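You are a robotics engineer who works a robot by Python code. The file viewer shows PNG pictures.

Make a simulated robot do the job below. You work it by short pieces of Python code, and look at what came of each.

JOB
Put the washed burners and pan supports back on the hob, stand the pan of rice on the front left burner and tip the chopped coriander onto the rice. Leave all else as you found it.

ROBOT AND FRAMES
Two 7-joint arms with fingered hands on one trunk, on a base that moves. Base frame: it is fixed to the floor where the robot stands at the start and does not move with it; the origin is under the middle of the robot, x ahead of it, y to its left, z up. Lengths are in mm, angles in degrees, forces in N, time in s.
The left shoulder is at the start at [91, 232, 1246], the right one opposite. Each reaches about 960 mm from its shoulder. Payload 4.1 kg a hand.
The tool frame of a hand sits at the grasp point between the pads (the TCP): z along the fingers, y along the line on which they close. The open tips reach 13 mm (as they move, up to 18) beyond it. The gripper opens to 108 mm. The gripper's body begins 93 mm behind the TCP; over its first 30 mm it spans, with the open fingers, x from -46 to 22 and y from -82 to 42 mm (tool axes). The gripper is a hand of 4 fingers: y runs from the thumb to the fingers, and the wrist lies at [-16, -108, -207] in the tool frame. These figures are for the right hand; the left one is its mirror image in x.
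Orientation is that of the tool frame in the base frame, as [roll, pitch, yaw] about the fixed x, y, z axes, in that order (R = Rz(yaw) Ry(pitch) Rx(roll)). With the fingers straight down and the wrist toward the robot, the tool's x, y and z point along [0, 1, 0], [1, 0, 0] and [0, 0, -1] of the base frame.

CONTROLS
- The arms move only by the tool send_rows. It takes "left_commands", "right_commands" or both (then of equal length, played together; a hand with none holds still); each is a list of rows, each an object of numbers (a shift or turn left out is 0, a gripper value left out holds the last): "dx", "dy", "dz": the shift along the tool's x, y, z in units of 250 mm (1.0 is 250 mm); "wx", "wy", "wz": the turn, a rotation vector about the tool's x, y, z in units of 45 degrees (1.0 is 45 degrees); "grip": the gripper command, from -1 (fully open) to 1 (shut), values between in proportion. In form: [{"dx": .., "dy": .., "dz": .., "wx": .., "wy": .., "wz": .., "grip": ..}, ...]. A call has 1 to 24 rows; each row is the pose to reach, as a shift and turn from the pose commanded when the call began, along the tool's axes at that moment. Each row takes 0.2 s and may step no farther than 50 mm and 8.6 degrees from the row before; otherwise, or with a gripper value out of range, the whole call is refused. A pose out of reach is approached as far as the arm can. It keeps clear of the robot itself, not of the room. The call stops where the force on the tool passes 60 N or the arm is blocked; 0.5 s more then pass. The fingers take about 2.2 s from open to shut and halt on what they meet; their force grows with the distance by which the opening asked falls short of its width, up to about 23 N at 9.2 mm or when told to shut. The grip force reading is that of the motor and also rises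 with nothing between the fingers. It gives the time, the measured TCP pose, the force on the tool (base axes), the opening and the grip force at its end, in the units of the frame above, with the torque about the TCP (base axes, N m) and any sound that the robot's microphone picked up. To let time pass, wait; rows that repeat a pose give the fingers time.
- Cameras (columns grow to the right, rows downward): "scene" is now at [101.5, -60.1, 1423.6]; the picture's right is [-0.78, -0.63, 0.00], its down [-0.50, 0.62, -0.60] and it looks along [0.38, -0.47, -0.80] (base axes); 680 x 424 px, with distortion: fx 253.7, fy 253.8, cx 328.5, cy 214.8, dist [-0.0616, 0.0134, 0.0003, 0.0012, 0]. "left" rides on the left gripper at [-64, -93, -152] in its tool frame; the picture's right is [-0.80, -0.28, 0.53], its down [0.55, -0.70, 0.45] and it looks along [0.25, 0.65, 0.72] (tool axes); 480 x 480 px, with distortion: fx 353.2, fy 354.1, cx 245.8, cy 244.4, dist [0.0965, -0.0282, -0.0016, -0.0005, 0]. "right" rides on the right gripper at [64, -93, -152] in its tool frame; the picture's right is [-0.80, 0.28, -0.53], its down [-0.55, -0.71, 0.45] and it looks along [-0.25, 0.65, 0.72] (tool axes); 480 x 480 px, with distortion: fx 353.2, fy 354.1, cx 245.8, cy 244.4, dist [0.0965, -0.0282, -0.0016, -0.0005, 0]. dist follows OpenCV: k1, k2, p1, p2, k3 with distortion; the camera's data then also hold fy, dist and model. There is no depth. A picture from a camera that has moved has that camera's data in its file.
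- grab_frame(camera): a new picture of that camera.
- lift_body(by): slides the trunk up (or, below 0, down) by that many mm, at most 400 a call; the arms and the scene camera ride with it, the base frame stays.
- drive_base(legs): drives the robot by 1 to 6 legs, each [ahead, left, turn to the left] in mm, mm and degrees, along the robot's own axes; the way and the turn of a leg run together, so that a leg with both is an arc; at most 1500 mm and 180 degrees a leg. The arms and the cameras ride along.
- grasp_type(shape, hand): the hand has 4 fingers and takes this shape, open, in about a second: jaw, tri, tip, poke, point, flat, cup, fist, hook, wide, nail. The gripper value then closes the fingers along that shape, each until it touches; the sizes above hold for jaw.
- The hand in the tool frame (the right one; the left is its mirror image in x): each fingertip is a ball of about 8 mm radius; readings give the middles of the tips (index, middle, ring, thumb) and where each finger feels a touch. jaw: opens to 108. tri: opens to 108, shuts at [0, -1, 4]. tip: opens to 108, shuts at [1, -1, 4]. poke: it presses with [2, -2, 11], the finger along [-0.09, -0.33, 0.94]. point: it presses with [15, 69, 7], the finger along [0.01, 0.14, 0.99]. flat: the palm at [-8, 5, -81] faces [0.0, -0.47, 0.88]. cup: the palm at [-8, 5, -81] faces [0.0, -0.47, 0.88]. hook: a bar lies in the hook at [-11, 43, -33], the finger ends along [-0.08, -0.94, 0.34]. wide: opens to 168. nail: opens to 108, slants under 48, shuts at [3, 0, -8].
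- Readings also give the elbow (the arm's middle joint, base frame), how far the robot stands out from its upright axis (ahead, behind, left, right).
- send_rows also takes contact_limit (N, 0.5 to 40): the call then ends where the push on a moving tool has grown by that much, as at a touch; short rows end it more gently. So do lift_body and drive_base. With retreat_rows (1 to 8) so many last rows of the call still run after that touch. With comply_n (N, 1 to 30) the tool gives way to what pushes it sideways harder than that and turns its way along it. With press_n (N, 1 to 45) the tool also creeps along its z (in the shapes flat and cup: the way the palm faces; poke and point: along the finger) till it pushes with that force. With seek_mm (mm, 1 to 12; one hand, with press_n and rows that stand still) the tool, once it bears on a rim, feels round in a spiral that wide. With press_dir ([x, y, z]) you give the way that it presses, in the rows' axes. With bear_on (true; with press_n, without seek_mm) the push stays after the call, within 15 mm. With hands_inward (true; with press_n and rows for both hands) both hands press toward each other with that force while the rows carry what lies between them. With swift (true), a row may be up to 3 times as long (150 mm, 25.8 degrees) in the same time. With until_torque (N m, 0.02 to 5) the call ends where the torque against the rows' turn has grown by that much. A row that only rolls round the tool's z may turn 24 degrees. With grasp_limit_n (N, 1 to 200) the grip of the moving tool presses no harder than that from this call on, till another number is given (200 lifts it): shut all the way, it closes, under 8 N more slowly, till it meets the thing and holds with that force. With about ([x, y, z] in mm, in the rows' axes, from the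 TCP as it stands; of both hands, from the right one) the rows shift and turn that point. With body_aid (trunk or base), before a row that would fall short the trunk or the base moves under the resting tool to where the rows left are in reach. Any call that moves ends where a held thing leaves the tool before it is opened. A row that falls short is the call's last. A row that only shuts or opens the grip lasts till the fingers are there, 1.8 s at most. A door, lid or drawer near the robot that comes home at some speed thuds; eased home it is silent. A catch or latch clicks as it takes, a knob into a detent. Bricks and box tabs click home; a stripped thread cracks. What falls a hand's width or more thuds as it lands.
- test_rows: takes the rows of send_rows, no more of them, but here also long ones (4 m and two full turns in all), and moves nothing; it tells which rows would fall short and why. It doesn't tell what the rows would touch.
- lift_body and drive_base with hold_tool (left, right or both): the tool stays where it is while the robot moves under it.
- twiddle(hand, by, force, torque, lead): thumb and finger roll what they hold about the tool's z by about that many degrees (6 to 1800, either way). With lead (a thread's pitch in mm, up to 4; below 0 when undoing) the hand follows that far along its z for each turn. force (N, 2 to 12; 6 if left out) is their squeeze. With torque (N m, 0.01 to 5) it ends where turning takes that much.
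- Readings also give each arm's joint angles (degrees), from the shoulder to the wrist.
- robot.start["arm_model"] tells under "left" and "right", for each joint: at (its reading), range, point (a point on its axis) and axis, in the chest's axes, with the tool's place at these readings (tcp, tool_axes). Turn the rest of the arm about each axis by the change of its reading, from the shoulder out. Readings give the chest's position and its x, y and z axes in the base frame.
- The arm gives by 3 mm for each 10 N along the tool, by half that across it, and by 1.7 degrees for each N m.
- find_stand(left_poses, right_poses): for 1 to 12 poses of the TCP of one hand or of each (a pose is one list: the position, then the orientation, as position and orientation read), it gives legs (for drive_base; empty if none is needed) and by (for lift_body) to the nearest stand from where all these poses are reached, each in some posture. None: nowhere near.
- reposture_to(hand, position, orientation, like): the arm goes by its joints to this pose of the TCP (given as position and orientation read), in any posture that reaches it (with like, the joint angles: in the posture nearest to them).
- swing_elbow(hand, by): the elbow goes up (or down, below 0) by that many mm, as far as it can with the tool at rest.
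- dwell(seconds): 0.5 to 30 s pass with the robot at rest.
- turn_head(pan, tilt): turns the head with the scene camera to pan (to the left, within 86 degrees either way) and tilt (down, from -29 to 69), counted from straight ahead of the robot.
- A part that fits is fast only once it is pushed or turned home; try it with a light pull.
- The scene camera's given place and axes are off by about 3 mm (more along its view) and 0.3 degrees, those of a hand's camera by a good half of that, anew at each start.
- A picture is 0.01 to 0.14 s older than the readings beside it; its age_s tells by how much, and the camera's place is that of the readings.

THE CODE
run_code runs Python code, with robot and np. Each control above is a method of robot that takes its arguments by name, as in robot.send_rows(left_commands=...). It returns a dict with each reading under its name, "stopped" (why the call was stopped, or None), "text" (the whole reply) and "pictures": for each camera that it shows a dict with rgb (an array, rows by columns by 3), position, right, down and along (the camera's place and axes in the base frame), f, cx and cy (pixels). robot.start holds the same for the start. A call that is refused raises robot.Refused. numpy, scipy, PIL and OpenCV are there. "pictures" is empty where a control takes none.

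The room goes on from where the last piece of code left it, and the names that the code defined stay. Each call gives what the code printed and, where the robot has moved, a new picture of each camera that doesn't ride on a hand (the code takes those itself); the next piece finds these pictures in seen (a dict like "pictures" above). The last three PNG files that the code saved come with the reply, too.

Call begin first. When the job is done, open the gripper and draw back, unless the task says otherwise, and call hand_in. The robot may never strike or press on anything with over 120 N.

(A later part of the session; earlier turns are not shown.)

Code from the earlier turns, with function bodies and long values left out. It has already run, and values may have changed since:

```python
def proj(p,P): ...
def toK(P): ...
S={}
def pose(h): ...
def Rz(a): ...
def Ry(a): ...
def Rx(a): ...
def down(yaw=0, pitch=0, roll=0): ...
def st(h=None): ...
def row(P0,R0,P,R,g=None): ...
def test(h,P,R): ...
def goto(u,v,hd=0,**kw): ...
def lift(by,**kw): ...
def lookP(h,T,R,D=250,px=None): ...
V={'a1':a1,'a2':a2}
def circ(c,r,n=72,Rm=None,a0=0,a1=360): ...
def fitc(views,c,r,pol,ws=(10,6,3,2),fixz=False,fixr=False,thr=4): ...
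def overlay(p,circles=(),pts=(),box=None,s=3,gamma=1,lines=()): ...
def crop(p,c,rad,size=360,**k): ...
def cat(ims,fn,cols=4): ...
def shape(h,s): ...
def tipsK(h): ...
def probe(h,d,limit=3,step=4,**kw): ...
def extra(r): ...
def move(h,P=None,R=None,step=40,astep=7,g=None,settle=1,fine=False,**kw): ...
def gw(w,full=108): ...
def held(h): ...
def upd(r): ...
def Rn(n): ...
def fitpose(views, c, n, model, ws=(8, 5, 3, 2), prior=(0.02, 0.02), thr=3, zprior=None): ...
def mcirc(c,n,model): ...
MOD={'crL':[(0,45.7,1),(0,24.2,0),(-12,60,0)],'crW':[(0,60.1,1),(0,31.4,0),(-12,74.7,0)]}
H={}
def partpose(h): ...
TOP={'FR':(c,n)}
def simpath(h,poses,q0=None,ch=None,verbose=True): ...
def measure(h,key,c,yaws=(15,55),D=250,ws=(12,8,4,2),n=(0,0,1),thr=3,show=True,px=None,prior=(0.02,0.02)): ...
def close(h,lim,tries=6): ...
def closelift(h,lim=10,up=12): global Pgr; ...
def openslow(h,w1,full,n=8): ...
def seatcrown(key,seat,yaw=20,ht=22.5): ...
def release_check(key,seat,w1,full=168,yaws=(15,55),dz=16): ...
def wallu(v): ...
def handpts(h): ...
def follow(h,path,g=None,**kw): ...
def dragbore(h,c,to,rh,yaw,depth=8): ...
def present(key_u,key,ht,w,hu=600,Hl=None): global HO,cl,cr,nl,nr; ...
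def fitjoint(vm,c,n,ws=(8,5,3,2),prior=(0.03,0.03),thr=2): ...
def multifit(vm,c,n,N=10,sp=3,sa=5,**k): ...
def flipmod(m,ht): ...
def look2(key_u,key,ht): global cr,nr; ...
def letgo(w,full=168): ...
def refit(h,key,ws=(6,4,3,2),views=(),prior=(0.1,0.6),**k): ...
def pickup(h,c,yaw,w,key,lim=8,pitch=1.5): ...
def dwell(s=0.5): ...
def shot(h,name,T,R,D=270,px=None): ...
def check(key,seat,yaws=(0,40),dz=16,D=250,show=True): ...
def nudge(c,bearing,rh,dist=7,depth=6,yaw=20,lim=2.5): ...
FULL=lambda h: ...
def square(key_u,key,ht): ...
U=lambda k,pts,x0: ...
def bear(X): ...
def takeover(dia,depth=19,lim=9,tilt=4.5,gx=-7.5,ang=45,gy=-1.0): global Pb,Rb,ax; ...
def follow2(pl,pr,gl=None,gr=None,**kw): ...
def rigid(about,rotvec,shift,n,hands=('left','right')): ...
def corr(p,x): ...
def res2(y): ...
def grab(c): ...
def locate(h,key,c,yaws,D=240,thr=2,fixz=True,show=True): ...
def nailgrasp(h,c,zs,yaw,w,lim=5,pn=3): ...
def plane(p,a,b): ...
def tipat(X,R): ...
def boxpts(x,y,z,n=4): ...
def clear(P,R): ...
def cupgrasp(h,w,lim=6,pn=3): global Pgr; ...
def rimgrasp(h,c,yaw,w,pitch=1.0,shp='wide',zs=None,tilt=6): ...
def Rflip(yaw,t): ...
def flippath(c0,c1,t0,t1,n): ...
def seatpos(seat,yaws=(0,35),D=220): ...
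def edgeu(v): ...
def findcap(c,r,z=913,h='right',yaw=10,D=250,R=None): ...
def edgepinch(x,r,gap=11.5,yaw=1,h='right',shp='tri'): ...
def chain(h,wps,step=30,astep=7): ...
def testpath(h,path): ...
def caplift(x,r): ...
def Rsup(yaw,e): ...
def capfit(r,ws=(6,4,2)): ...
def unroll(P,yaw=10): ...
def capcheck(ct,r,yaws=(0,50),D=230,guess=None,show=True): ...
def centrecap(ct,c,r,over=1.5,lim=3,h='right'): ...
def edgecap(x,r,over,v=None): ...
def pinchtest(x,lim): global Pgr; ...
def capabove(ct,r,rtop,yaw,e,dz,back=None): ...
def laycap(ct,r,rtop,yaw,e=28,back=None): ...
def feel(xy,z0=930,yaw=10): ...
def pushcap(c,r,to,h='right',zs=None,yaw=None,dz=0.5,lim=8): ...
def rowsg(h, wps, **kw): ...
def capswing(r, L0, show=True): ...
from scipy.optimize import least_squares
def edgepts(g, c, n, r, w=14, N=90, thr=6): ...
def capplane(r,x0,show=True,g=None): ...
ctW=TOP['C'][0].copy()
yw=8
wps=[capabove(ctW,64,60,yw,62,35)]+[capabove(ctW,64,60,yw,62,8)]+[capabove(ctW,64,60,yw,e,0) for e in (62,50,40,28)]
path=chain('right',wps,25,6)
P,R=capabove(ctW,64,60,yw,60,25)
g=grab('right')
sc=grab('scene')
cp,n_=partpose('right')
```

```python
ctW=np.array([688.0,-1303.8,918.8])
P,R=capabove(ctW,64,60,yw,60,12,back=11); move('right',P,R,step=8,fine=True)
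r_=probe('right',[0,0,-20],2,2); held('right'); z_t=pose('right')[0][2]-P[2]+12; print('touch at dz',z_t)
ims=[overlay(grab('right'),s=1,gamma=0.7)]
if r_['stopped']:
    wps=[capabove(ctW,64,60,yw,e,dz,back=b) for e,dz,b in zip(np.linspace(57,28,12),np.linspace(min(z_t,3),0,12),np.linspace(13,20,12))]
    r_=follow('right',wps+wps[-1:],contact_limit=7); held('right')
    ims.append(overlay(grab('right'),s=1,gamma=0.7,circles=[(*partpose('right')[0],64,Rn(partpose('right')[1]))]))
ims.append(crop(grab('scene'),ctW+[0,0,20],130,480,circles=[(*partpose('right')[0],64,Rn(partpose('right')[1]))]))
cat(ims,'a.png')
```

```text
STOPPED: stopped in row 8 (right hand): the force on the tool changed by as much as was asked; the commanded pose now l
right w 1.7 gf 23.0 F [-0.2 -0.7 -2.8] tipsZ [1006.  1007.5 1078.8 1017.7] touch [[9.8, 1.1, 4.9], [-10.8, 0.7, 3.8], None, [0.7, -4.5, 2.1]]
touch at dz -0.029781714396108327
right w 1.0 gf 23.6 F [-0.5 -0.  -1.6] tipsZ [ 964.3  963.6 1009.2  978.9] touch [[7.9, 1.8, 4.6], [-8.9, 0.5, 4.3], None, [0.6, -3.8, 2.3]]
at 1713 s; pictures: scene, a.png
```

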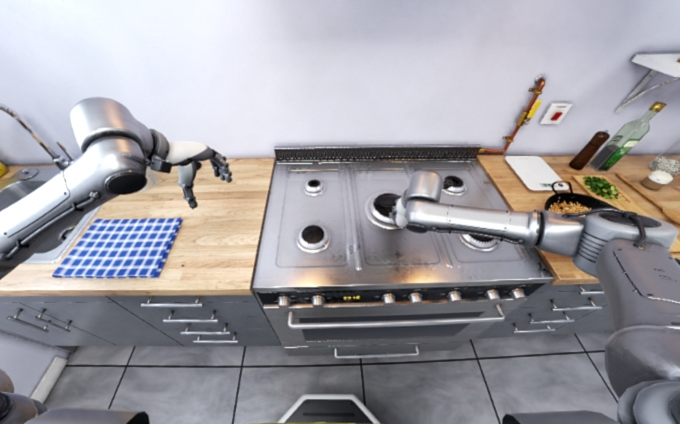

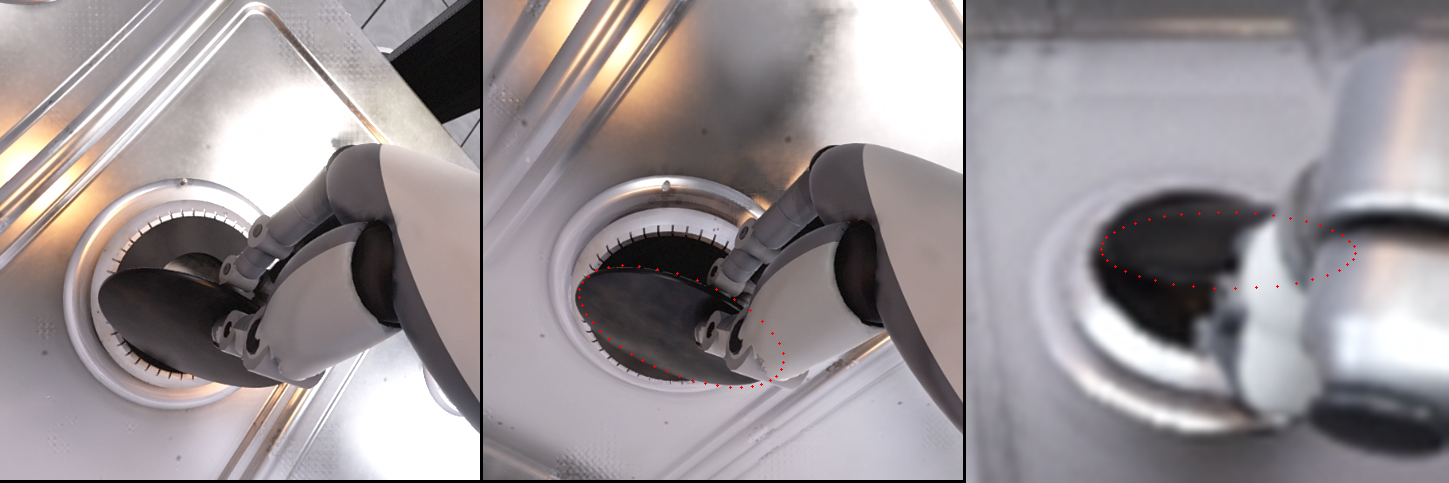

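```python
def layrest(ct,yaw,fwd=5,pull=40):
    d=Rz(yaw)@[1.,0,0]
    probe('right',np.array([0,0,-46.])+d*fwd,5.5,2.5); held('right'); print('balls above top',tipsK('right')[:2,2]-ct[2])
    P,R=pose('right'); ims=[overlay(grab('right'),s=0.9,gamma=0.7)]
    up=-R[:,1]
    rows=[row(P,R,P+up*(k*1.1+0.8),R,gw(2+2*k)) for k in range(1,6)]
    r_=upd(robot.send_rows(right_commands=rows+rows[-1:])); extra(r_); held('right'); print('balls above top',tipsK('right')[:2,2]-ct[2])
    P=pose('right')[0]
    follow('right',[(P-d*s+[0,0,0.5],R) for s in np.arange(3,pull,3.)],contact_limit=6); held('right')
    ims.append(overlay(grab('right'),s=0.9,gamma=0.7)); cat(ims,'b.png')
layrest(ctW,yw)
```

```text
STOPPED: stopped in row 14 (right hand): the force on the tool changed by as much as was asked; the commanded pose now 
right w 1.3 gf 23.4 F [ 0.1  0.7 -0.2] tipsZ [934.6 934.8 981.7 950.6] touch [[9.2, 1.8, 4.0], [-9.5, 2.1, 2.1], None, [0.8, -3.8, 3.4]]
balls above top [15.8 16. ]
right w 12.3 gf 0.0 F [-0.7  0.2  0.3] tipsZ [933.9 935.1 987.3 958.7] touch [[8.3, 7.2, 2.9], [-8.7, 35.4, 0.6], None, None]
balls above top [15.1 16.3]
right w 10.5 gf 0.1 F [-0.1  0.3 -2.4] tipsZ [936.8 937.8 988.  959.4] touch [[9.0, 6.1, 2.6], [-8.6, 5.9, 3.1], None, None]
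at 1721 s; pictures: scene, b.png
```

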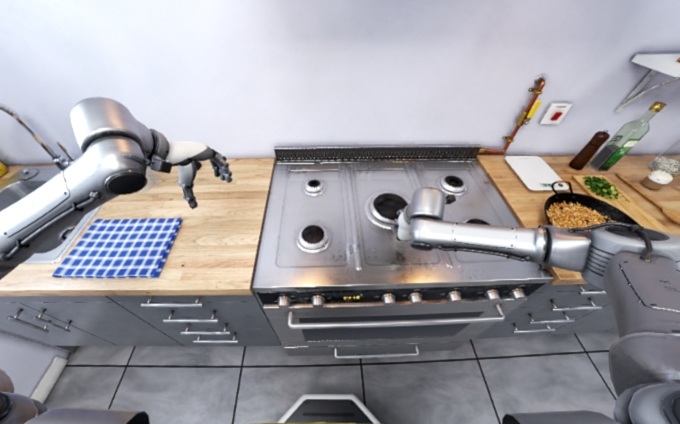

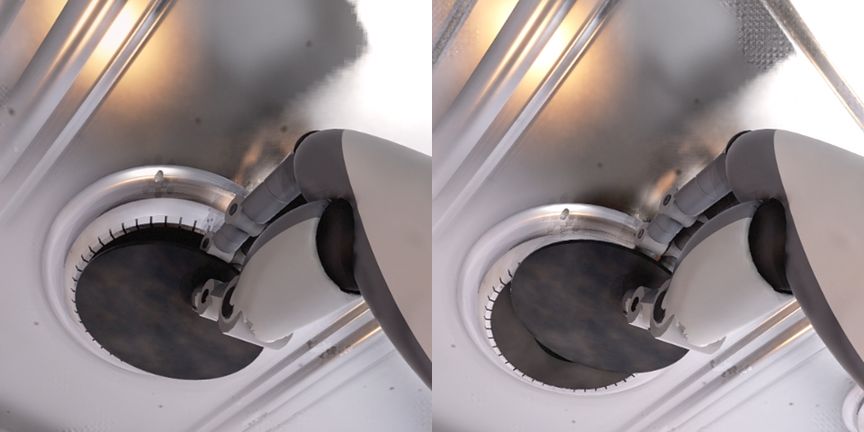

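```python
P,R=pose('right'); d=Rz(yw)@[1.,0,0]
r_=rowsg('right',[(P+[0,0,-1.5*k],R,min(12+2*k,26)) for k in range(1,12)],contact_limit=5); held('right')
dwell(1); print(toK(S['right_mean force']),S['right_touch'])
cat([overlay(grab('right'),s=1,gamma=0.7),crop(grab('scene'),ctW,130,480)],'a.png')
```

```text
right w 25.2 gf 0.1 F [-0.4 -0.5  2.8] tipsZ [912.5 914.7 967.7 951.2] touch [None, [-9.0, 57.6, -29.8], None, None]
[-0.5  0.1  2.6] [None, [-9.4, 57.8, -30.1], None, None]
at 1724 s; pictures: scene, a.png
```

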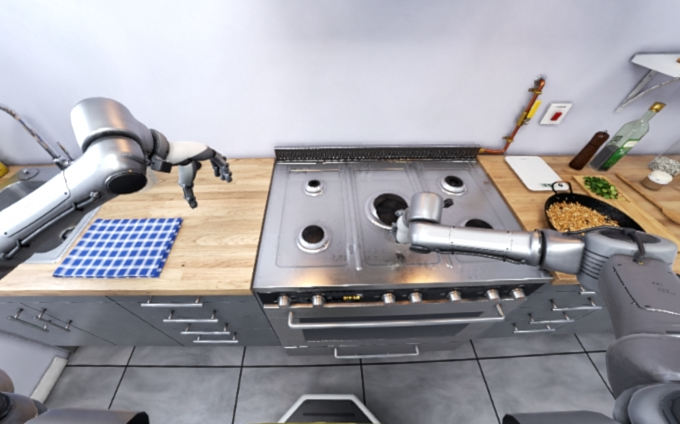

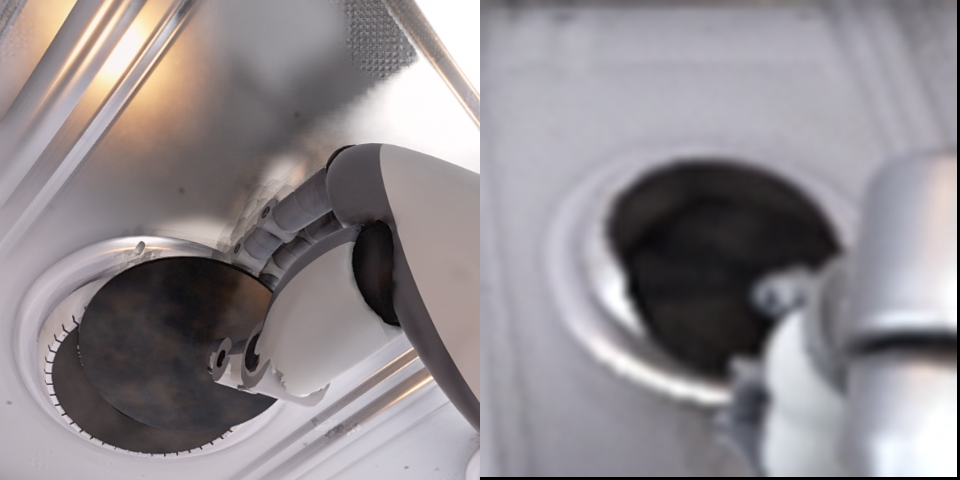

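```python
P,R=pose('right')
follow('right',[(P-d*s+[0,0,min(2,s*0.7)],R) for s in np.arange(3,42,3.)],contact_limit=5); held('right')
move('right',pose('right')[0]-d*10+[0,0,80],step=15)
goto(-130,-1075)
unroll([560,-1360,1040])
goto(-70,-1075)
c,n=capcheck(ctW,64,yaws=(0,40),D=290,guess=ctW-d*30+[0,0,6])
```

```text
right w 27.1 gf 0.1 F [ 0.4 -0.7  0.4] tipsZ [915.3 916.7 971.1 954.7] touch [None, [-8.6, 43.8, -1.4], None, None]
right P [  560.5 -1362.   1040.8] z [0.26, 0.04, -0.97] y [0.95, 0.17, 0.26] F [-0.1 -0.1  0.8] w 26.7 gf 0.0 q [22, 39, -23, 110, 22, -63, 30] elb [108, -1536, 1094]
   mfit [  649.8 -1306.2   920.2] [-0.046, -0.003, 0.999] 75 94
   mfit [  649.7 -1306.2   920.3] [-0.047, -0.001, 0.999] 75 94
offset [-38.2  -2.4   1.4] tilt 2.6 bearing -177.0
at 1742 s; pictures: scene, a.png
```

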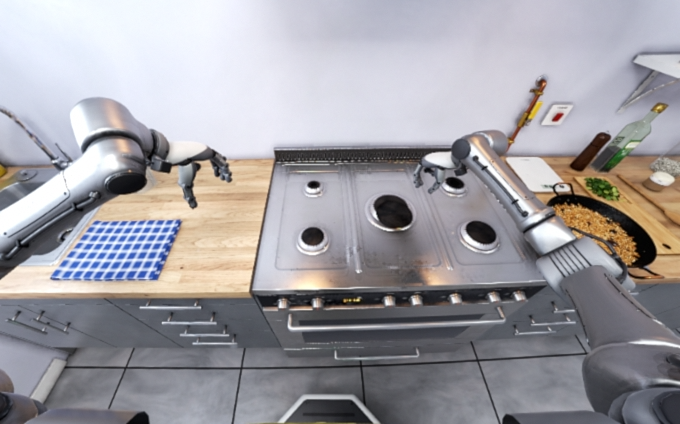

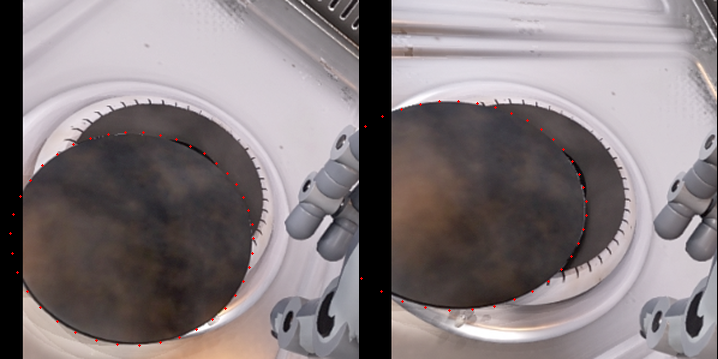

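```python
vs=[V['t0'],V['t1']]
x,e,n_=fitc(vs,[648,-1306,925.5],64,1,(8,4,2),fixz=True,thr=4); print(x,e,n_)
c=x[:3]
centrecap(ctW+[-10,-0.6,0],c,64,over=0,lim=5)
c,n=capcheck(ctW,64,yaws=(0,40),D=290,guess=ctW+[-10,0,5])
```

```text
[  647.9 -1307.7   925.5    63.3] 0.47 59
push from bearing -174 by 30.3
right w 106.8 gf 0.0 F [-0.9  0.3  1. ] tipsZ [948.4 947.7 996.6 924.9] touch [None, None, None, [-5.5, -53.2, 0.8]]
short by 1.5668584893213184
   mfit [  679.9 -1304.2   920.6] [-0.042, 0.024, 0.999] 101 146
   mfit [  679.9 -1304.2   920.6] [-0.042, 0.024, 0.999] 100 146
offset [-8.1 -0.4  1.8] tilt 2.8 bearing 150.0
at 1762 s; pictures: scene, a.png
```

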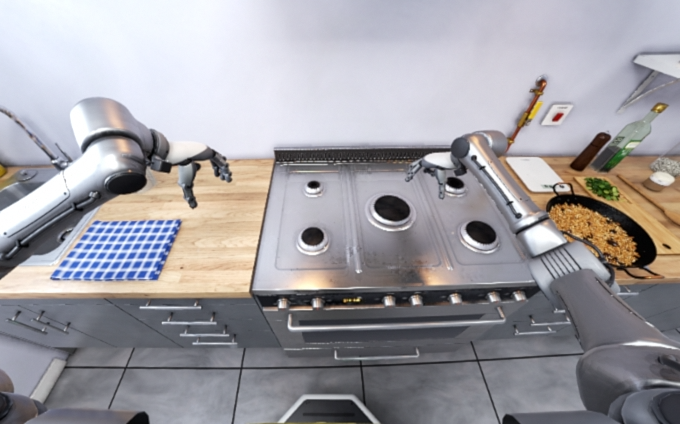

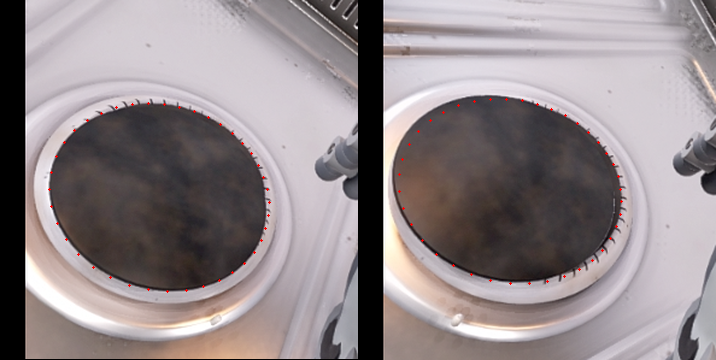

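```python
vs=[V['t0'],V['t1']]
c,n=multifit([(v,[(0,64,1)]) for v in vs],ctW+[-12,-2,7],[0.03,0,1],N=12,sp=2,sa=2,ws=(6,4,3,2),thr=4,prior=(0.01,0.01)); print(c-ctW,n)
centrecap(ctW,c,64,over=1.5,lim=5)
c,n=capcheck(ctW,64,yaws=(0,40),D=290,guess=ctW+[0,0,4])
```

```text
mfit [  675.8 -1306.    929.9] [0.015, 0.06, 0.998] 105 151
   mfit [  675.8 -1306.1   930.2] [0.016, 0.06, 0.998] 104 151
[-12.2  -2.2  11.1] [0.  0.1 1. ]
push from bearing -170 by 12.4
right w 100.2 gf 0.0 F [-1.2 -0.2  0.2] tipsZ [948.1 947.6 996.  923.7] touch [None, None, None, [-7.4, -52.1, 5.8]]
short by -0.5218771090572569
   mfit [  691.3 -1301.    919.3] [-0.02, -0.003, 1.0] 110 178
   mfit [  691.3 -1301.    919.3] [-0.019, -0.004, 1.0] 110 178
offset [3.3 2.8 0.5] tilt 1.1 bearing -171.0
at 1775 s; pictures: scene, a.png
```

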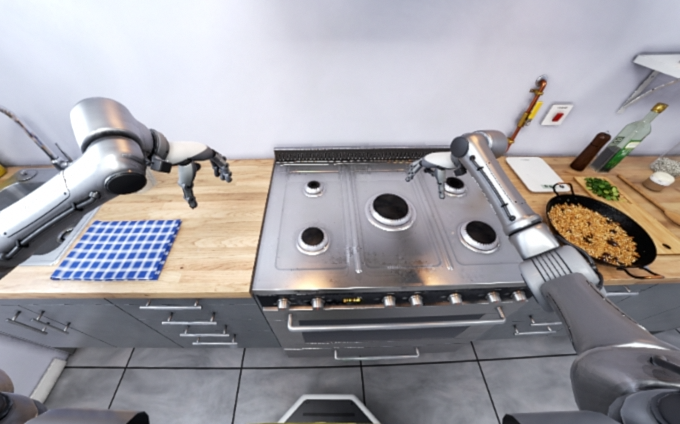

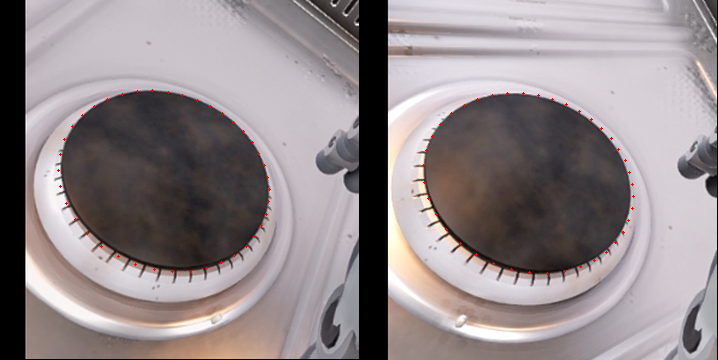

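```python
vs=[V['t0'],V['t1']]
x,e,n_=fitc(vs,[690,-1302,921.0],64,1,(6,3,2),fixz=True,thr=4); print(x,e,n_)
centrecap(ctW,x[:3],64,over=0.5,lim=4)
c,n=capcheck(ctW,64,yaws=(0,40),D=290,guess=ctW+[0,0,2])
for b in (0,120,240):
    print(b,feel(ctW[:2]+48*np.array([np.cos(np.radians(b)),np.sin(np.radians(b))]),z0=934))
```

```text
[  690.6 -1301.3   921.     63.3] 0.34 142
push from bearing 45 by 3.6
right w 106.6 gf 0.2 F [1.2 0.5 0.1] tipsZ [ 924.1  924.  1001.7  952.2] touch [None, [-7.9, 55.7, 6.8], None, None]
short by 0.053497557141375975
   mfit [  689.6 -1302.8   917.8] [-0.002, -0.002, 1.0] 139 179
   mfit [  689.6 -1302.8   917.8] [-0.003, -0.003, 1.0] 139 179
offset [ 1.6  1.  -1. ] tilt 0.2 bearing -133.0
   STOPPED: stopped in row 13 (right hand): the force on the tool changed by as much as was asked; the commanded pose now 
0 (np.float64(930.7), np.float64(931.3))
   STOPPED: stopped in row 12 (right hand): the force on the tool changed by as much as was asked; the commanded pose now 
120 (np.float64(930.4), np.float64(929.9))
   STOPPED: stopped in row 11 (right hand): the force on the tool changed by as much as was asked; the commanded pose now 
240 (np.float64(930.0), np.float64(930.0))
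at 1814 s; pictures: scene, a.png
```

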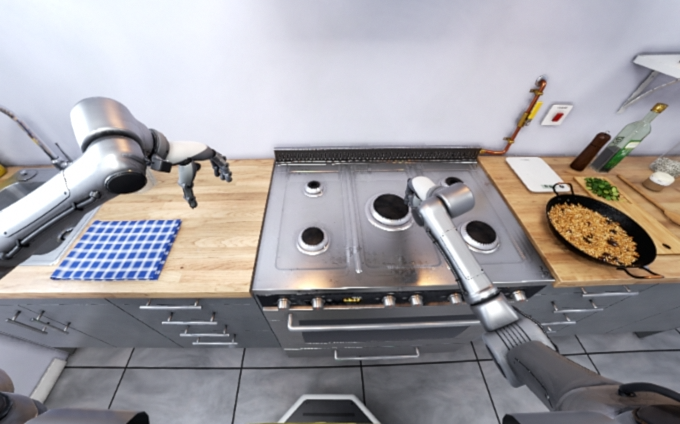

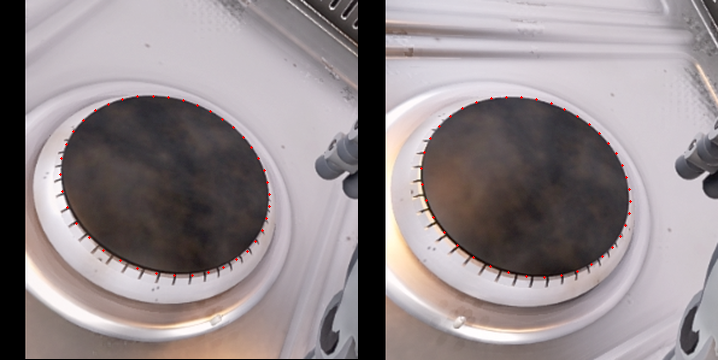

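```python
move('right',[520,-1250,1060],down(15,10)); shape('right','tri')
goto(-60,-520); goto(45,-520); st()
xM=np.array([927,-493,913,37.5])
R=down(30,14); P=lookP('right',xM[:3],R,280); print(P); print(test('right',P,R))
xM=findcap(xM,37.5,R=R,D=280)
cat([overlay(V['cap'],s=1,circles=[xM]),crop(V['cap'],xM[:3],70,480,circles=[xM,(*xM[:2],919,16.2)],gamma=0.6)],'a.png')
```

```text
left P [ 609.2 -253.  1181. ] z [0.0, -0.0, -1.0] y [0.9, -0.43, 0.0] F [-0.7  0.5  0. ] w 89.0 gf 0.2 q [33, 66, -23, 134, 61, -80, 37] elb [301, 41, 1257]
right P [ 632.5 -696.9 1059.7] z [0.17, 0.04, -0.98] y [0.95, 0.26, 0.18] F [-0.3  0.3 -0.2] w 107.7 gf 0.2 q [18, 22, -23, 128, 13, -88, 24] elb [268, -882, 1034]
base [  43.9 -520.4   -0.5] chest z 1364.9 out [666.0, 289.0, 645.0, 436.0] t 1822.3
[ 895.5 -590.9  980.5]
every row is in reach
right fingertips at the last pose, as now bent (base frame): [[1074.0, -200.0, 990.0], [1089.0, -210.0, 991.0], [1050.0, -285.0, 1037.0], [1011.0, -300.0, 964.0]]
cap [ 925.8 -494.7  913.    37.9] 0.32 90
at 1825 s; pictures: scene, a.png
```

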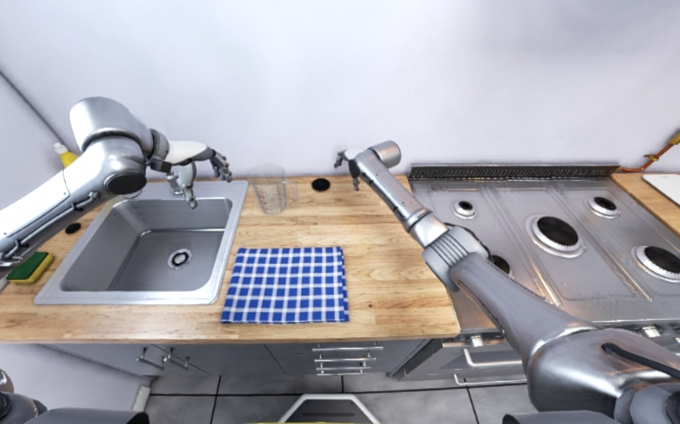

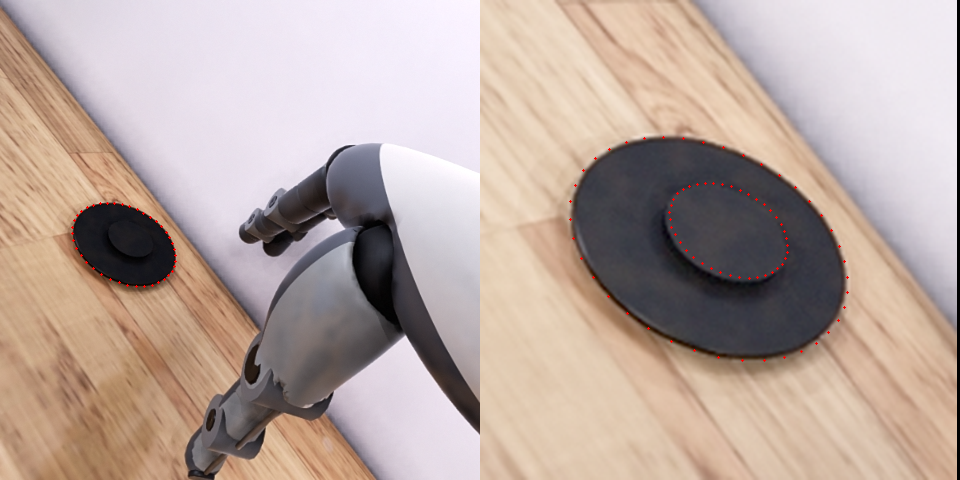

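```python
move('right',[860,-580,1000],down(33,3))
try:
    pushcap(xM,16.2,(700,-650),zs=915)
except RuntimeError as e: print(e)
st('right')
```

```text
wall margin -14 at [ 921.1 -497.3  970.8]
right P [ 858.2 -581.5 1001. ] z [0.05, 0.03, -1.0] y [0.84, 0.55, 0.06] F [-0.  -0.1 -0.6] w 47.4 gf 0.1 q [52, 13, -30, 66, 36, -62, 3] elb [448, -784, 1153]
at 1828 s; pictures: scene
```

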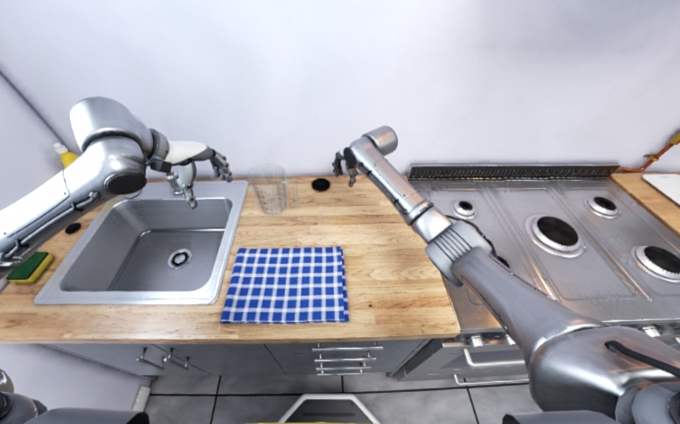

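```python
def pokepush(c,r,to,zs,yaw,h='right',lim=6,pitch=17):
    if S[h+'_shape']!='poke': shape(h,'poke'); dwell(1)
    R=down(yaw,pitch); tp=np.array(S[h+'_fingertips'])[0]
    c=np.array(c[:2],float); to=np.array(to,float); d=to-c; d/=np.linalg.norm(d); rho=r+7.3
    P=np.array([*(c-d*(rho+4)),zs+8])-R@tp
    move(h,P+[0,0,40],R); move(h,P+[0,0,11],R,fine=True,step=12); probe(h,[0,0,-16],2,2); held(h)
    z=pose(h)[0][2]+0.8; P1=np.array([*(to-d*rho),0])-R@tp; P1[2]=z
    move(h,P1,R,step=5,contact_limit=lim); held(h)
    move(h,pose(h)[0]+[-d[0]*2,-d[1]*2,45],R,step=12)
try:
    pokepush(xM,16.2,xM[:2]+35*np.array([-np.cos(np.radians(15)),-np.sin(np.radians(15))]),915,25)
    xM=findcap(xM[:2]+[-33,-9],37.5,R=down(30,14),D=280)
    cat([crop(V['cap'],xM[:3],70,400,circles=[xM,(*xM[:2],919,16.2)],gamma=0.6)],'a.png')
except RuntimeError as e: print(e)
```

```text
wall margin 3 at [ 928.5 -513.5  974.1]
at 1831 s; pictures: scene
```

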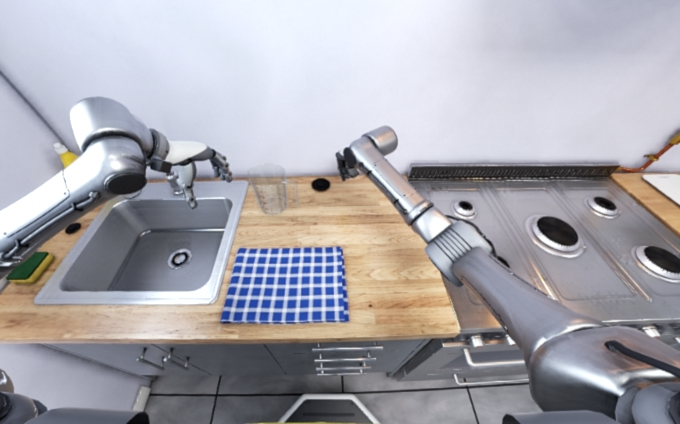

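```python
A=handpts('right'); tp=np.array(S['right_fingertips'])[0]
for yw_,pit in ((25,17),(25,30),(15,30),(15,38),(25,38)):
    R=down(yw_,pit); X=(A-tp)@R.T; k=X[:,0].argmax(); print(yw_,pit,'ahead of tip',X[k,0].round(),A[k],'other tips z',((np.array(S['right_fingertips'])-tp)@R.T)[:,2].round())
```

```text
25 17 ahead of tip 45.0 [-51.  50. -75.] other tips z [ 0. 50. 57. 45.]
25 30 ahead of tip 26.0 [-51.  50. -75.] other tips z [ 0. 44. 50. 40.]
15 30 ahead of tip 17.0 [-51.  50. -75.] other tips z [ 0. 44. 50. 40.]
15 38 ahead of tip 9.0 [-6.2 10.1  2.5] other tips z [ 0. 39. 44. 35.]
25 38 ahead of tip 14.0 [-51.  50. -75.] other tips z [ 0. 39. 44. 35.]
at 1831 s; pictures: none, as the robot has not moved
```

```python
try:
    pokepush(xM,16.2,xM[:2]+40*np.array([-np.cos(np.radians(20)),-np.sin(np.radians(20))]),915,22,pitch=31)
    xM=findcap(xM[:2]+[-37,-13],37.5,R=down(30,14),D=280)
    cat([crop(V['cap'],xM[:3],70,400,circles=[xM,(*xM[:2],919,16.2)],gamma=0.6)],'a.png')
except RuntimeError as e: print(e)
```

```text
> right hand out of reach, approached as far as the arm can : row 1 (row 1: the arm is stretched; short by 10.0 mm and 0.0 degrees)
   off by [ 2.5  1.  28.2] 0.1
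   > right hand out of reach, approached as far as the arm can : row 4 (row 4: the arm is stretched; short by 3.0 mm and 0.0 degrees)
right w 0.1 gf 0.1 F [ 1.1 -0.4  0.5] tipsZ [ 955.7  999.3 1005.1  994.8] touch None
   off by [-2.7 -2.8  3.2] 0.3
right w 0.1 gf 0.0 F [-1.  -0.2 -0.4] tipsZ [ 959.7 1003.4 1009.2  998.8] touch None
cap [ 883.8 -513.9  913.    39.2] 0.35 11
at 1840 s; pictures: scene, a.png
```

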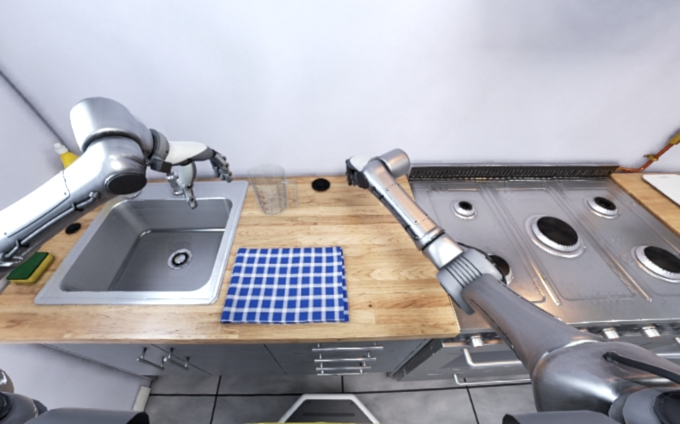

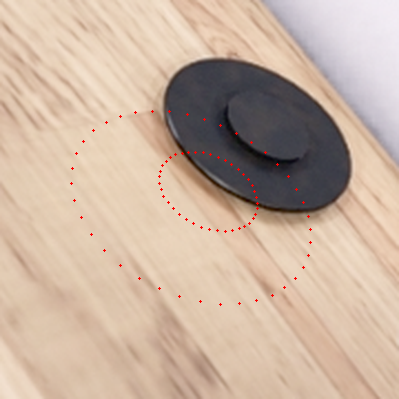

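```python
move('right',[780,-600,1070],down(22,25))
Pl,Rl=pose('left'); move('left',Pl+[-60,-40,60])
lift(-80); goto(50,-450); st()
xM=findcap([925.8,-494.7],37.5,R=down(30,14),D=280)
R=down(22,31); tp=np.array(S['right_fingertips'])[0]; print(test('right',np.array([955,-484,920])-R@tp,R))
```

```text
> left hand out of reach, approached as far as the arm can : row 3 (row 3: joint 4, 6 at its end (1 is at the shoulder); short by 6.0 mm and 0.0 degrees)
   off by [ 5.5  2.3 -4.8] 0.5
left P [ 558.8 -219.8 1156.4] z [-0.01, -0.0, -1.0] y [0.9, -0.43, -0.01] F [ 0.6  0.6 -0.2] w 89.1 gf 0.0 q [36, 42, -4, 144, 62, -116, 38] elb [371, 13, 1083]
right P [ 789.3 -530.9  991.8] z [0.39, 0.16, -0.91] y [0.84, 0.34, 0.42] F [ 0.1 -0.8  0.3] w 0.1 gf 0.0 q [31, 14, -26, 101, 10, -60, 20] elb [352, -750, 977]
base [  50.5 -454.    -0.4] chest z 1285.5 out [774.0, 289.0, 543.0, 369.0] t 1845.9
cap [ 928.8 -494.   913.    38.2] 0.32 90
every row is in reach
right fingertips at the last pose, as now bent (base frame): [[1062.0, -132.0, 919.0], [1046.0, -162.0, 963.0], [1052.0, -179.0, 969.0], [1039.0, -147.0, 958.0]]
at 1848 s; pictures: scene
```

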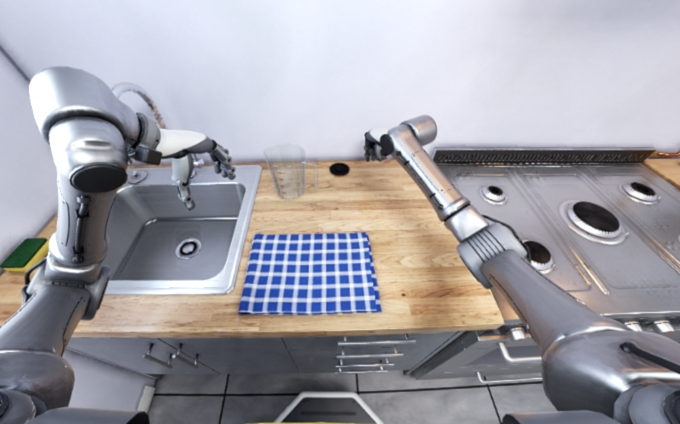

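```python
r=upd(robot.swing_elbow(hand='right',by=120)); extra(r); st('right')
xM=np.array([927.8,-494.2,913,37.5])
try:
    pokepush(xM,16.2,xM[:2]+40*np.array([-np.cos(np.radians(20)),-np.sin(np.radians(20))]),915,22,pitch=31); st('right')
    xM=findcap(xM[:2]+[-37,-13],37.5,R=down(30,14),D=280)
    cat([crop(V['cap'],xM[:3],70,400,circles=[xM,(*xM[:2],919,16.2)],gamma=0.6)],'a.png')
except RuntimeError as e: print(e)
```

```text
right P [ 895.3 -592.8  980.6] z [0.21, 0.12, -0.97] y [0.84, 0.48, 0.24] F [-0.2  0.1 -0.7] w 0.1 gf 0.1 q [65, 42, -70, 76, 54, -32, 30] elb [467, -855, 1195]
   STOPPED: stopped in row 8 (right hand): the force on the tool changed by as much as was asked; the commanded pose now l
right w 0.1 gf 0.1 F [0.9 0.6 0.7] tipsZ [921.7 965.7 971.5 961.1] touch [[2.3, 0.1, 9.8], None, None, None]
right w 0.1 gf 0.0 F [-1.1 -0.4 -0.8] tipsZ [921.8 966.1 971.7 960.4] touch None
right P [ 912.1 -501.4  969.1] z [0.47, 0.2, -0.86] y [0.8, 0.32, 0.51] F [ 0.  -0.2 -0.1] w 0.1 gf 0.0 q [50, 22, -49, 69, 8, -30, 48] elb [444, -771, 1074]
cap [ 892.8 -508.5  913.    37.8] 0.27 90
at 1860 s; pictures: scene, a.png
```

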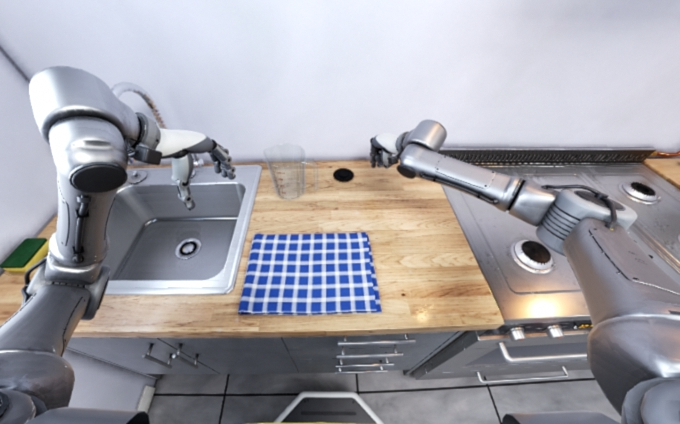

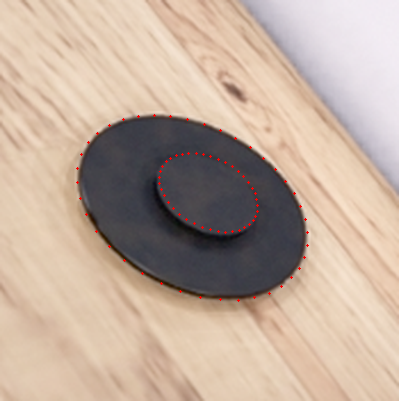

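```python
shape('right','tri'); dwell(1)
move('right',[850,-570,1000],down(33,3))
try:
    pushcap(xM,16.2,(660,-670),zs=915); st('right')
    move('right',[640,-700,1030],down(10,3))
    lift(70); goto(-200,-600); st()
    xM=findcap([660,-670],37.5,D=260)
    cat([crop(V['cap'],xM[:3],70,400,circles=[xM,(*xM[:2],919,16.2)],gamma=0.6)],'a.png')
except RuntimeError as e: print(e)
```

```text
STOPPED: stopped in row 7 (right hand): the force on the tool changed by as much as was asked; the commanded pose now l
finger z [923.9 923.8]
right w 48.9 gf 0.1 F [1.2 1.5 5.6] tipsZ [924.9 925.3 989.9 929.7] touch [[9.0, 31.8, 11.8], None, None, None]
right P [ 653.8 -674.2  972.5] z [-0.06, -0.05, -1.0] y [0.82, 0.57, -0.08] F [0.1 0.2 0.8] w 48.7 gf 0.0 q [54, 67, -67, 121, 55, -53, 37] elb [358, -997, 1229]
left P [ 308.2 -366.2 1225.5] z [-0.0, -0.0, -1.0] y [0.9, -0.43, -0.0] F [ 0.  -0.8  0.3] w 89.1 gf 0.0 q [36, 42, -4, 144, 62, -115, 38] elb [119, -136, 1155]
right P [ 389.3 -844.5 1100.8] z [0.05, 0.01, -1.0] y [0.98, 0.17, 0.06] F [-0.2  0.6 -0.5] w 48.7 gf 0.0 q [48, 71, -60, 132, 37, -66, 70] elb [76, -1162, 1305]
base [-199.7 -599.7   -0.5] chest z 1357.2 out [660.0, 289.0, 542.0, 630.0] t 1891.5
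cap [ 662.6 -660.7  913.    37.8] 0.11 90
at 1894 s; pictures: scene, a.png
```

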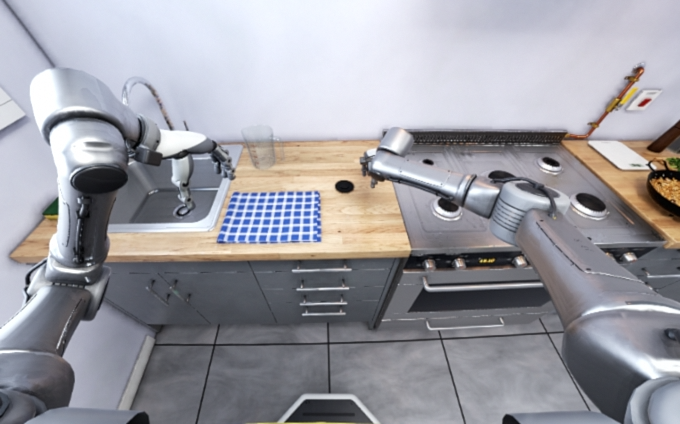

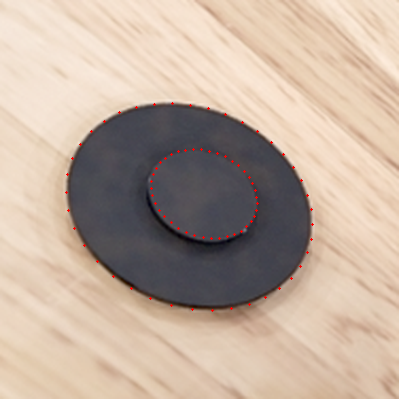

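```python
xM=edgecap(xM,37.5,25,v=-712)
ov=edgeu(xM[1])-xM[0]+37.5
if 21<ov<29:
    r_=edgepinch(xM,37.5)
    ok=(not r_['stopped']) and pinchtest(xM,16); print(ok)
```

```text
STOPPED: stopped in row 8 (right hand): the force on the tool changed by as much as was asked; the commanded pose now l
finger z [917.7 918.1]
right w 93.4 gf 0.1 F [-1.1 -1.7  4.4] tipsZ [918.1 919.4 985.2 926.8] touch [None, [-11.9, 53.5, 13.0], None, None]
cap [ 388.2 -708.9  913.    37.6] 0.13 90
overhang 18.123362884180153
   STOPPED: stopped in row 8 (right hand): the force on the tool changed by as much as was asked; the commanded pose now l
finger z [918.6 918.8]
right w 93.8 gf 0.0 F [ 0.2 -0.2 -0.1] tipsZ [920.3 920.5 987.8 929.7] touch None
cap [ 382.8 -708.4  913.    37.8] 0.14 90
overhang 23.54088823446648
right P [ 308.2 -709.   913.1] z [1.0, 0.02, 0.0] y [-0.0, -0.0, 1.0] F [-0.9  0.2  0.6] w 30.6 gf 0.1 q [18, 25, -77, 64, -106, -96, 141] elb [-4, -964, 1015]
tips rel [[-11.1   8.7  25.3]
 [-10.5  -9.9  25.5]
 [-74.1 -29.4  -5.7]
 [-12.1  -1.8 -21.3]]
right w 30.6 gf 0.1 F [-0.5  0.6  0.1] tipsZ [935.3 935.5 904.3 888.7] touch None
right w 2.6 gf 16.2 F [-0.6 -0.7  1.6] tipsZ [921.2 921.3 905.  904.6] touch [[9.3, 2.4, 3.7], [-6.6, 4.2, 8.9], None, [0.7, -3.1, 3.0]]
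[ 0.  -0.1 -0.6] 1.9 15.9 [[10.4, 1.6, 4.3], [-7.9, 2.2, 6.5], None, [1.5, -3.3, 3.1]]
[ 0.   0.  -0.4] 2.1 16.4 [[9.2, 3.5, 4.3], [-8.3, 4.0, 6.8], None, [1.1, -3.8, 3.1]]
True
at 1945 s; pictures: scene, a.png
```

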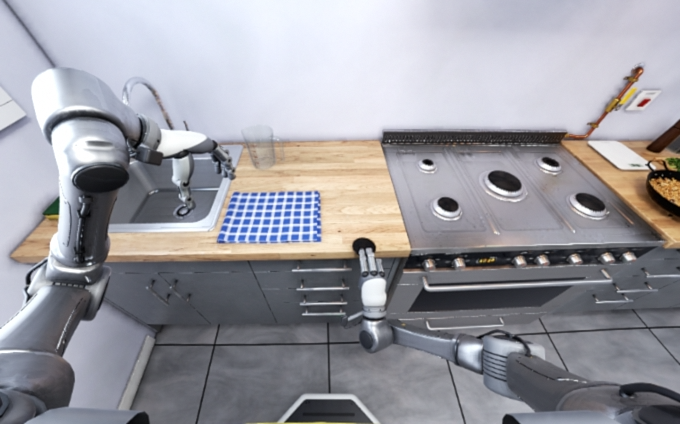

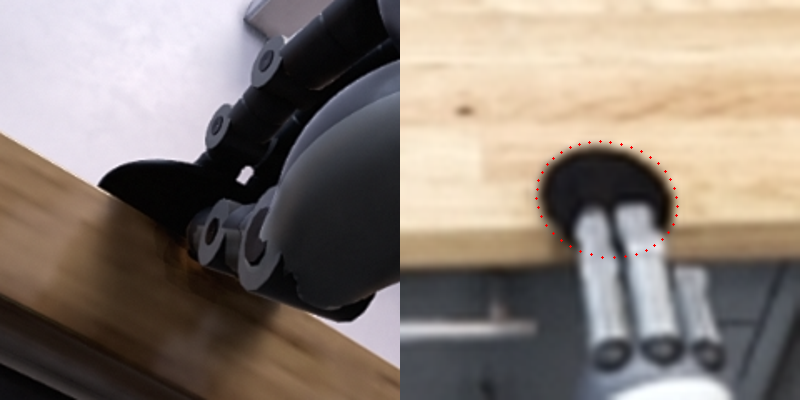

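```python
ok=caplift(xM,37.5); print(ok)
dwell(0.6); g=grab('right'); c,n=partpose('right')
cat([overlay(g,s=2,box=(80,200,340,420),circles=[(*c,37.5,Rn(n))],gamma=0.6)],'b.png')
try: xs,c,n=capplane(37.5,[5,0,24,0.5],g=g)
except Exception as e: print(e)
```

```text
cap centre in tool [-0.9 -1.5 28.7]
right w 1.9 gf 16.1 F [ 0.4  0.3 -1.6] tipsZ [ 993.1  993.3 1043.3  983.1] touch [[9.7, 3.3, 4.0], [-8.1, 2.0, 4.4], None, [0.4, -2.7, 3.0]]
right w 2.6 gf 15.8 F [ 0.1  0.3 -0.3] tipsZ [ 983.3  983.8 1045.4  996.8] touch [[9.5, 2.3, 2.8], [-5.2, 3.5, 8.1], None, [0.2, -3.5, 3.0]]
right P [ 508.9 -709.2  991.9] z [0.7, 0.07, -0.71] y [-0.71, -0.05, -0.71] F [ 0.1  0.3 -0.3] w 2.6 gf 15.8 q [98, 32, -128, 73, -60, 40, 39] elb [266, -890, 1435]
True
swing,xoff,L,roll [11.  -0.1 17.1  4.7] n 46 med 0.21
at 1955 s; pictures: scene, b.png, a.png
```

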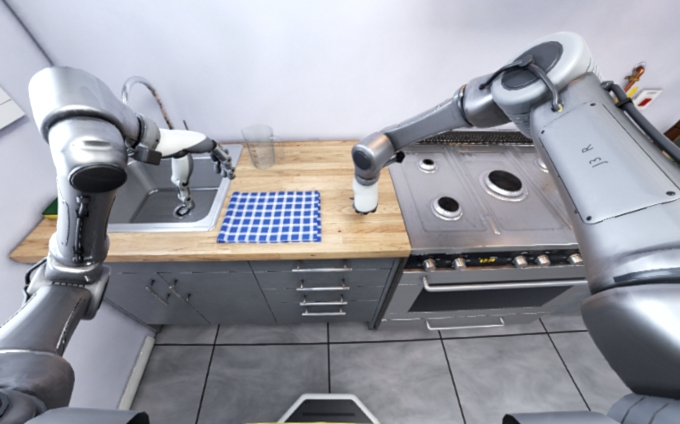

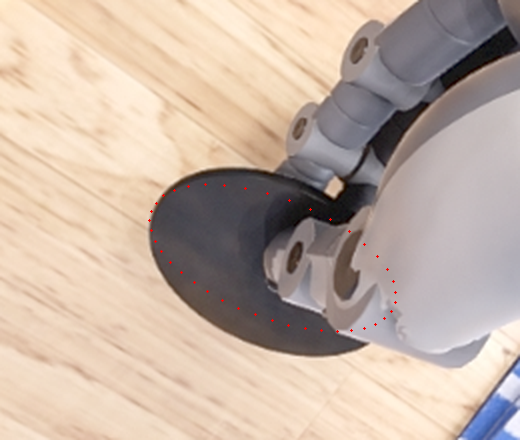

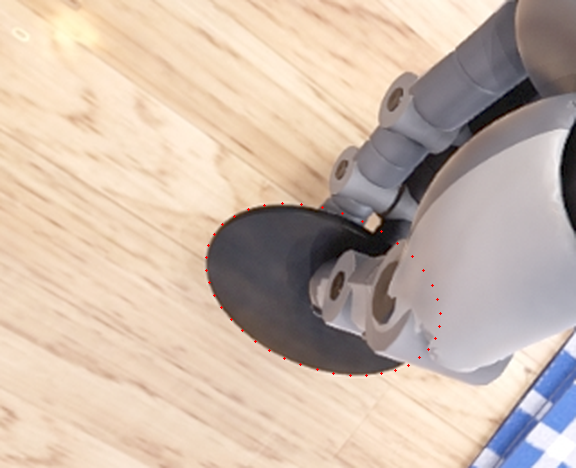

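```python
H['right']=(np.array([0,-6.0,25.0]),Rx(12)@np.array([0,-1.,0]))
move('right',[520,-800,1030],Rsup(8,35),step=25); st('right')
goto(-70,-1330); st(); held('right')
ctR=TOP['BR'][0].copy(); yw=8
wps=[capabove(ctR,37.5,34,yw,28,60),capabove(ctR,37.5,34,yw,28,6)]
print(testpath('right',chain('right',wps,30,7))); simpath('right',wps); print(MOD['crM'])
```

```text
right P [ 519.4 -801.  1031.1] z [0.81, 0.11, -0.57] y [-0.56, -0.08, -0.82] F [-0.1 -0.2 -1.3] w 2.8 gf 15.8 q [99, 47, -125, 83, -80, 34, 44] elb [234, -979, 1463]
left P [  437.4 -1101.3  1226.7] z [-0.01, -0.0, -1.0] y [0.9, -0.44, -0.0] F [-0.1 -0.6  0.1] w 89.1 gf 0.0 q [36, 42, -4, 145, 62, -116, 38] elb [252, -868, 1153]
right P [  646.9 -1537.2  1031.5] z [0.82, 0.11, -0.57] y [-0.56, -0.08, -0.82] F [-0.1 -0.9 -0.6] w 3.3 gf 16.5 q [99, 47, -125, 83, -80, 34, 44] elb [363, -1715, 1465]
base [  -70.8 -1326.5    -0.7] chest z 1354.0 out [741.0, 289.0, 543.0, 463.0] t 1961.7
right w 3.3 gf 16.5 F [-0.1 -0.9 -0.6] tipsZ [1022.1 1024.3 1075.2 1037.8] touch [[9.6, 3.3, 4.1], [-6.9, 1.0, 6.3], None, [-0.3, -4.0, 3.3]]
True
   right min margin 32 bad 0 [77, 41, -99, 47, -78, 41, 13] elb [373, -1708, 1324]
   right min margin 37 bad 0 [71, 36, -95, 39, -79, 39, 9] elb [371, -1692, 1279]
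[(0, 34.0, 1), (0, 18.3, 0), (-12.3, 48.5, 0)]
at 1962 s; pictures: scene
```

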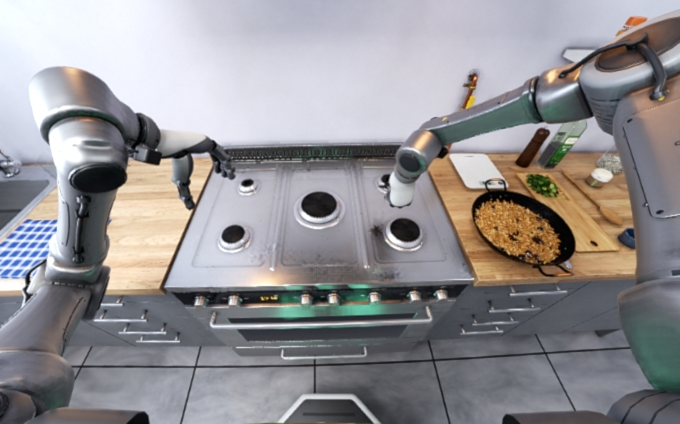

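```python
goto(-30,-1330)
P,R=capabove(ctR,37.5,34,yw,28,45); move('right',P,R,step=25,fine=True); dwell(0.6); held('right')
g=grab('right')
c,n=multifit([(g,MOD['crM'])],ctR,[0,0,1],N=6,sp=3,sa=1,ws=(10,6,3,2),thr=3,prior=(0.01,20),zprior=20)
cp,n_=partpose('right')
cat([overlay(g,s=2,box=(20,160,340,440),circles=mcirc(c,[0,0,1],MOD['crM'])+[(*cp,37.5,Rn(n_))],gamma=0.7)],'a.png'); print(c-ctR); st('right')
```

```text
right w 3.3 gf 15.3 F [ 0.4  0.3 -1.5] tipsZ [ 973.7  974.8 1020.   990. ] touch [[10.5, 2.3, 3.2], [-7.4, 1.0, 6.1], None, [-0.7, -4.2, 3.2]]
Traceback (most recent call last):
  File "code186", line 5, in <module>
    c,n=multifit([(g,MOD['crM'])],ctR,[0,0,1],N=6,sp=3,sa=1,ws=(10,6,3,2),thr=3,prior=(0.01,20),zprior=20)
        ~~~~~~~~^^^^^^^^^^^^^^^^^^^^^^^^^^^^^^^^^^^^^^^^^^^^^^^^^^^^^^^^^^^^^^^^^^^^^^^^^^^^^^^^^^^^^^^^^^
  File "code63", line 26, in multifit
    return o[0][:2]
           ~^^^
IndexError: list index out of range
at 1968 s; pictures: scene
```

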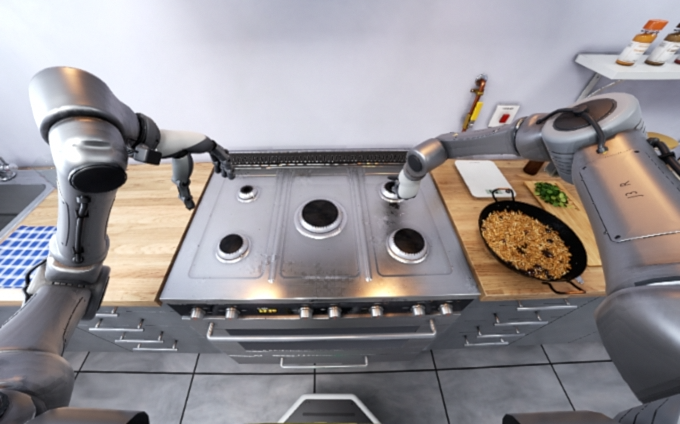

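```python
cp,n_=partpose('right')
cat([overlay(g,s=2,box=(40,140,360,440),circles=mcirc(ctR,[0,0,1],MOD['crM'])+[(*cp,37.5,Rn(n_))],gamma=0.7)],'a.png'); st('right')
try: c,n=fitpose([g],ctR,[0,0,1],MOD['crM'],ws=(8,5,3,2),thr=3,prior=(0.01,20),zprior=20)
except Exception as e: print(e)
```

```text
right P [  783.  -1583.8   983. ] z [0.88, 0.12, -0.47] y [-0.47, -0.06, -0.88] F [ 0.4  0.3 -1.5] w 3.3 gf 15.3 q [85, 44, -118, 61, -74, 30, 25] elb [413, -1719, 1376]
   fit [  820.7 -1579.5   918.3] n [-0.0, -0.0, 1.0] med 0.27 in 113 / 133
at 1968 s; pictures: a.png
```

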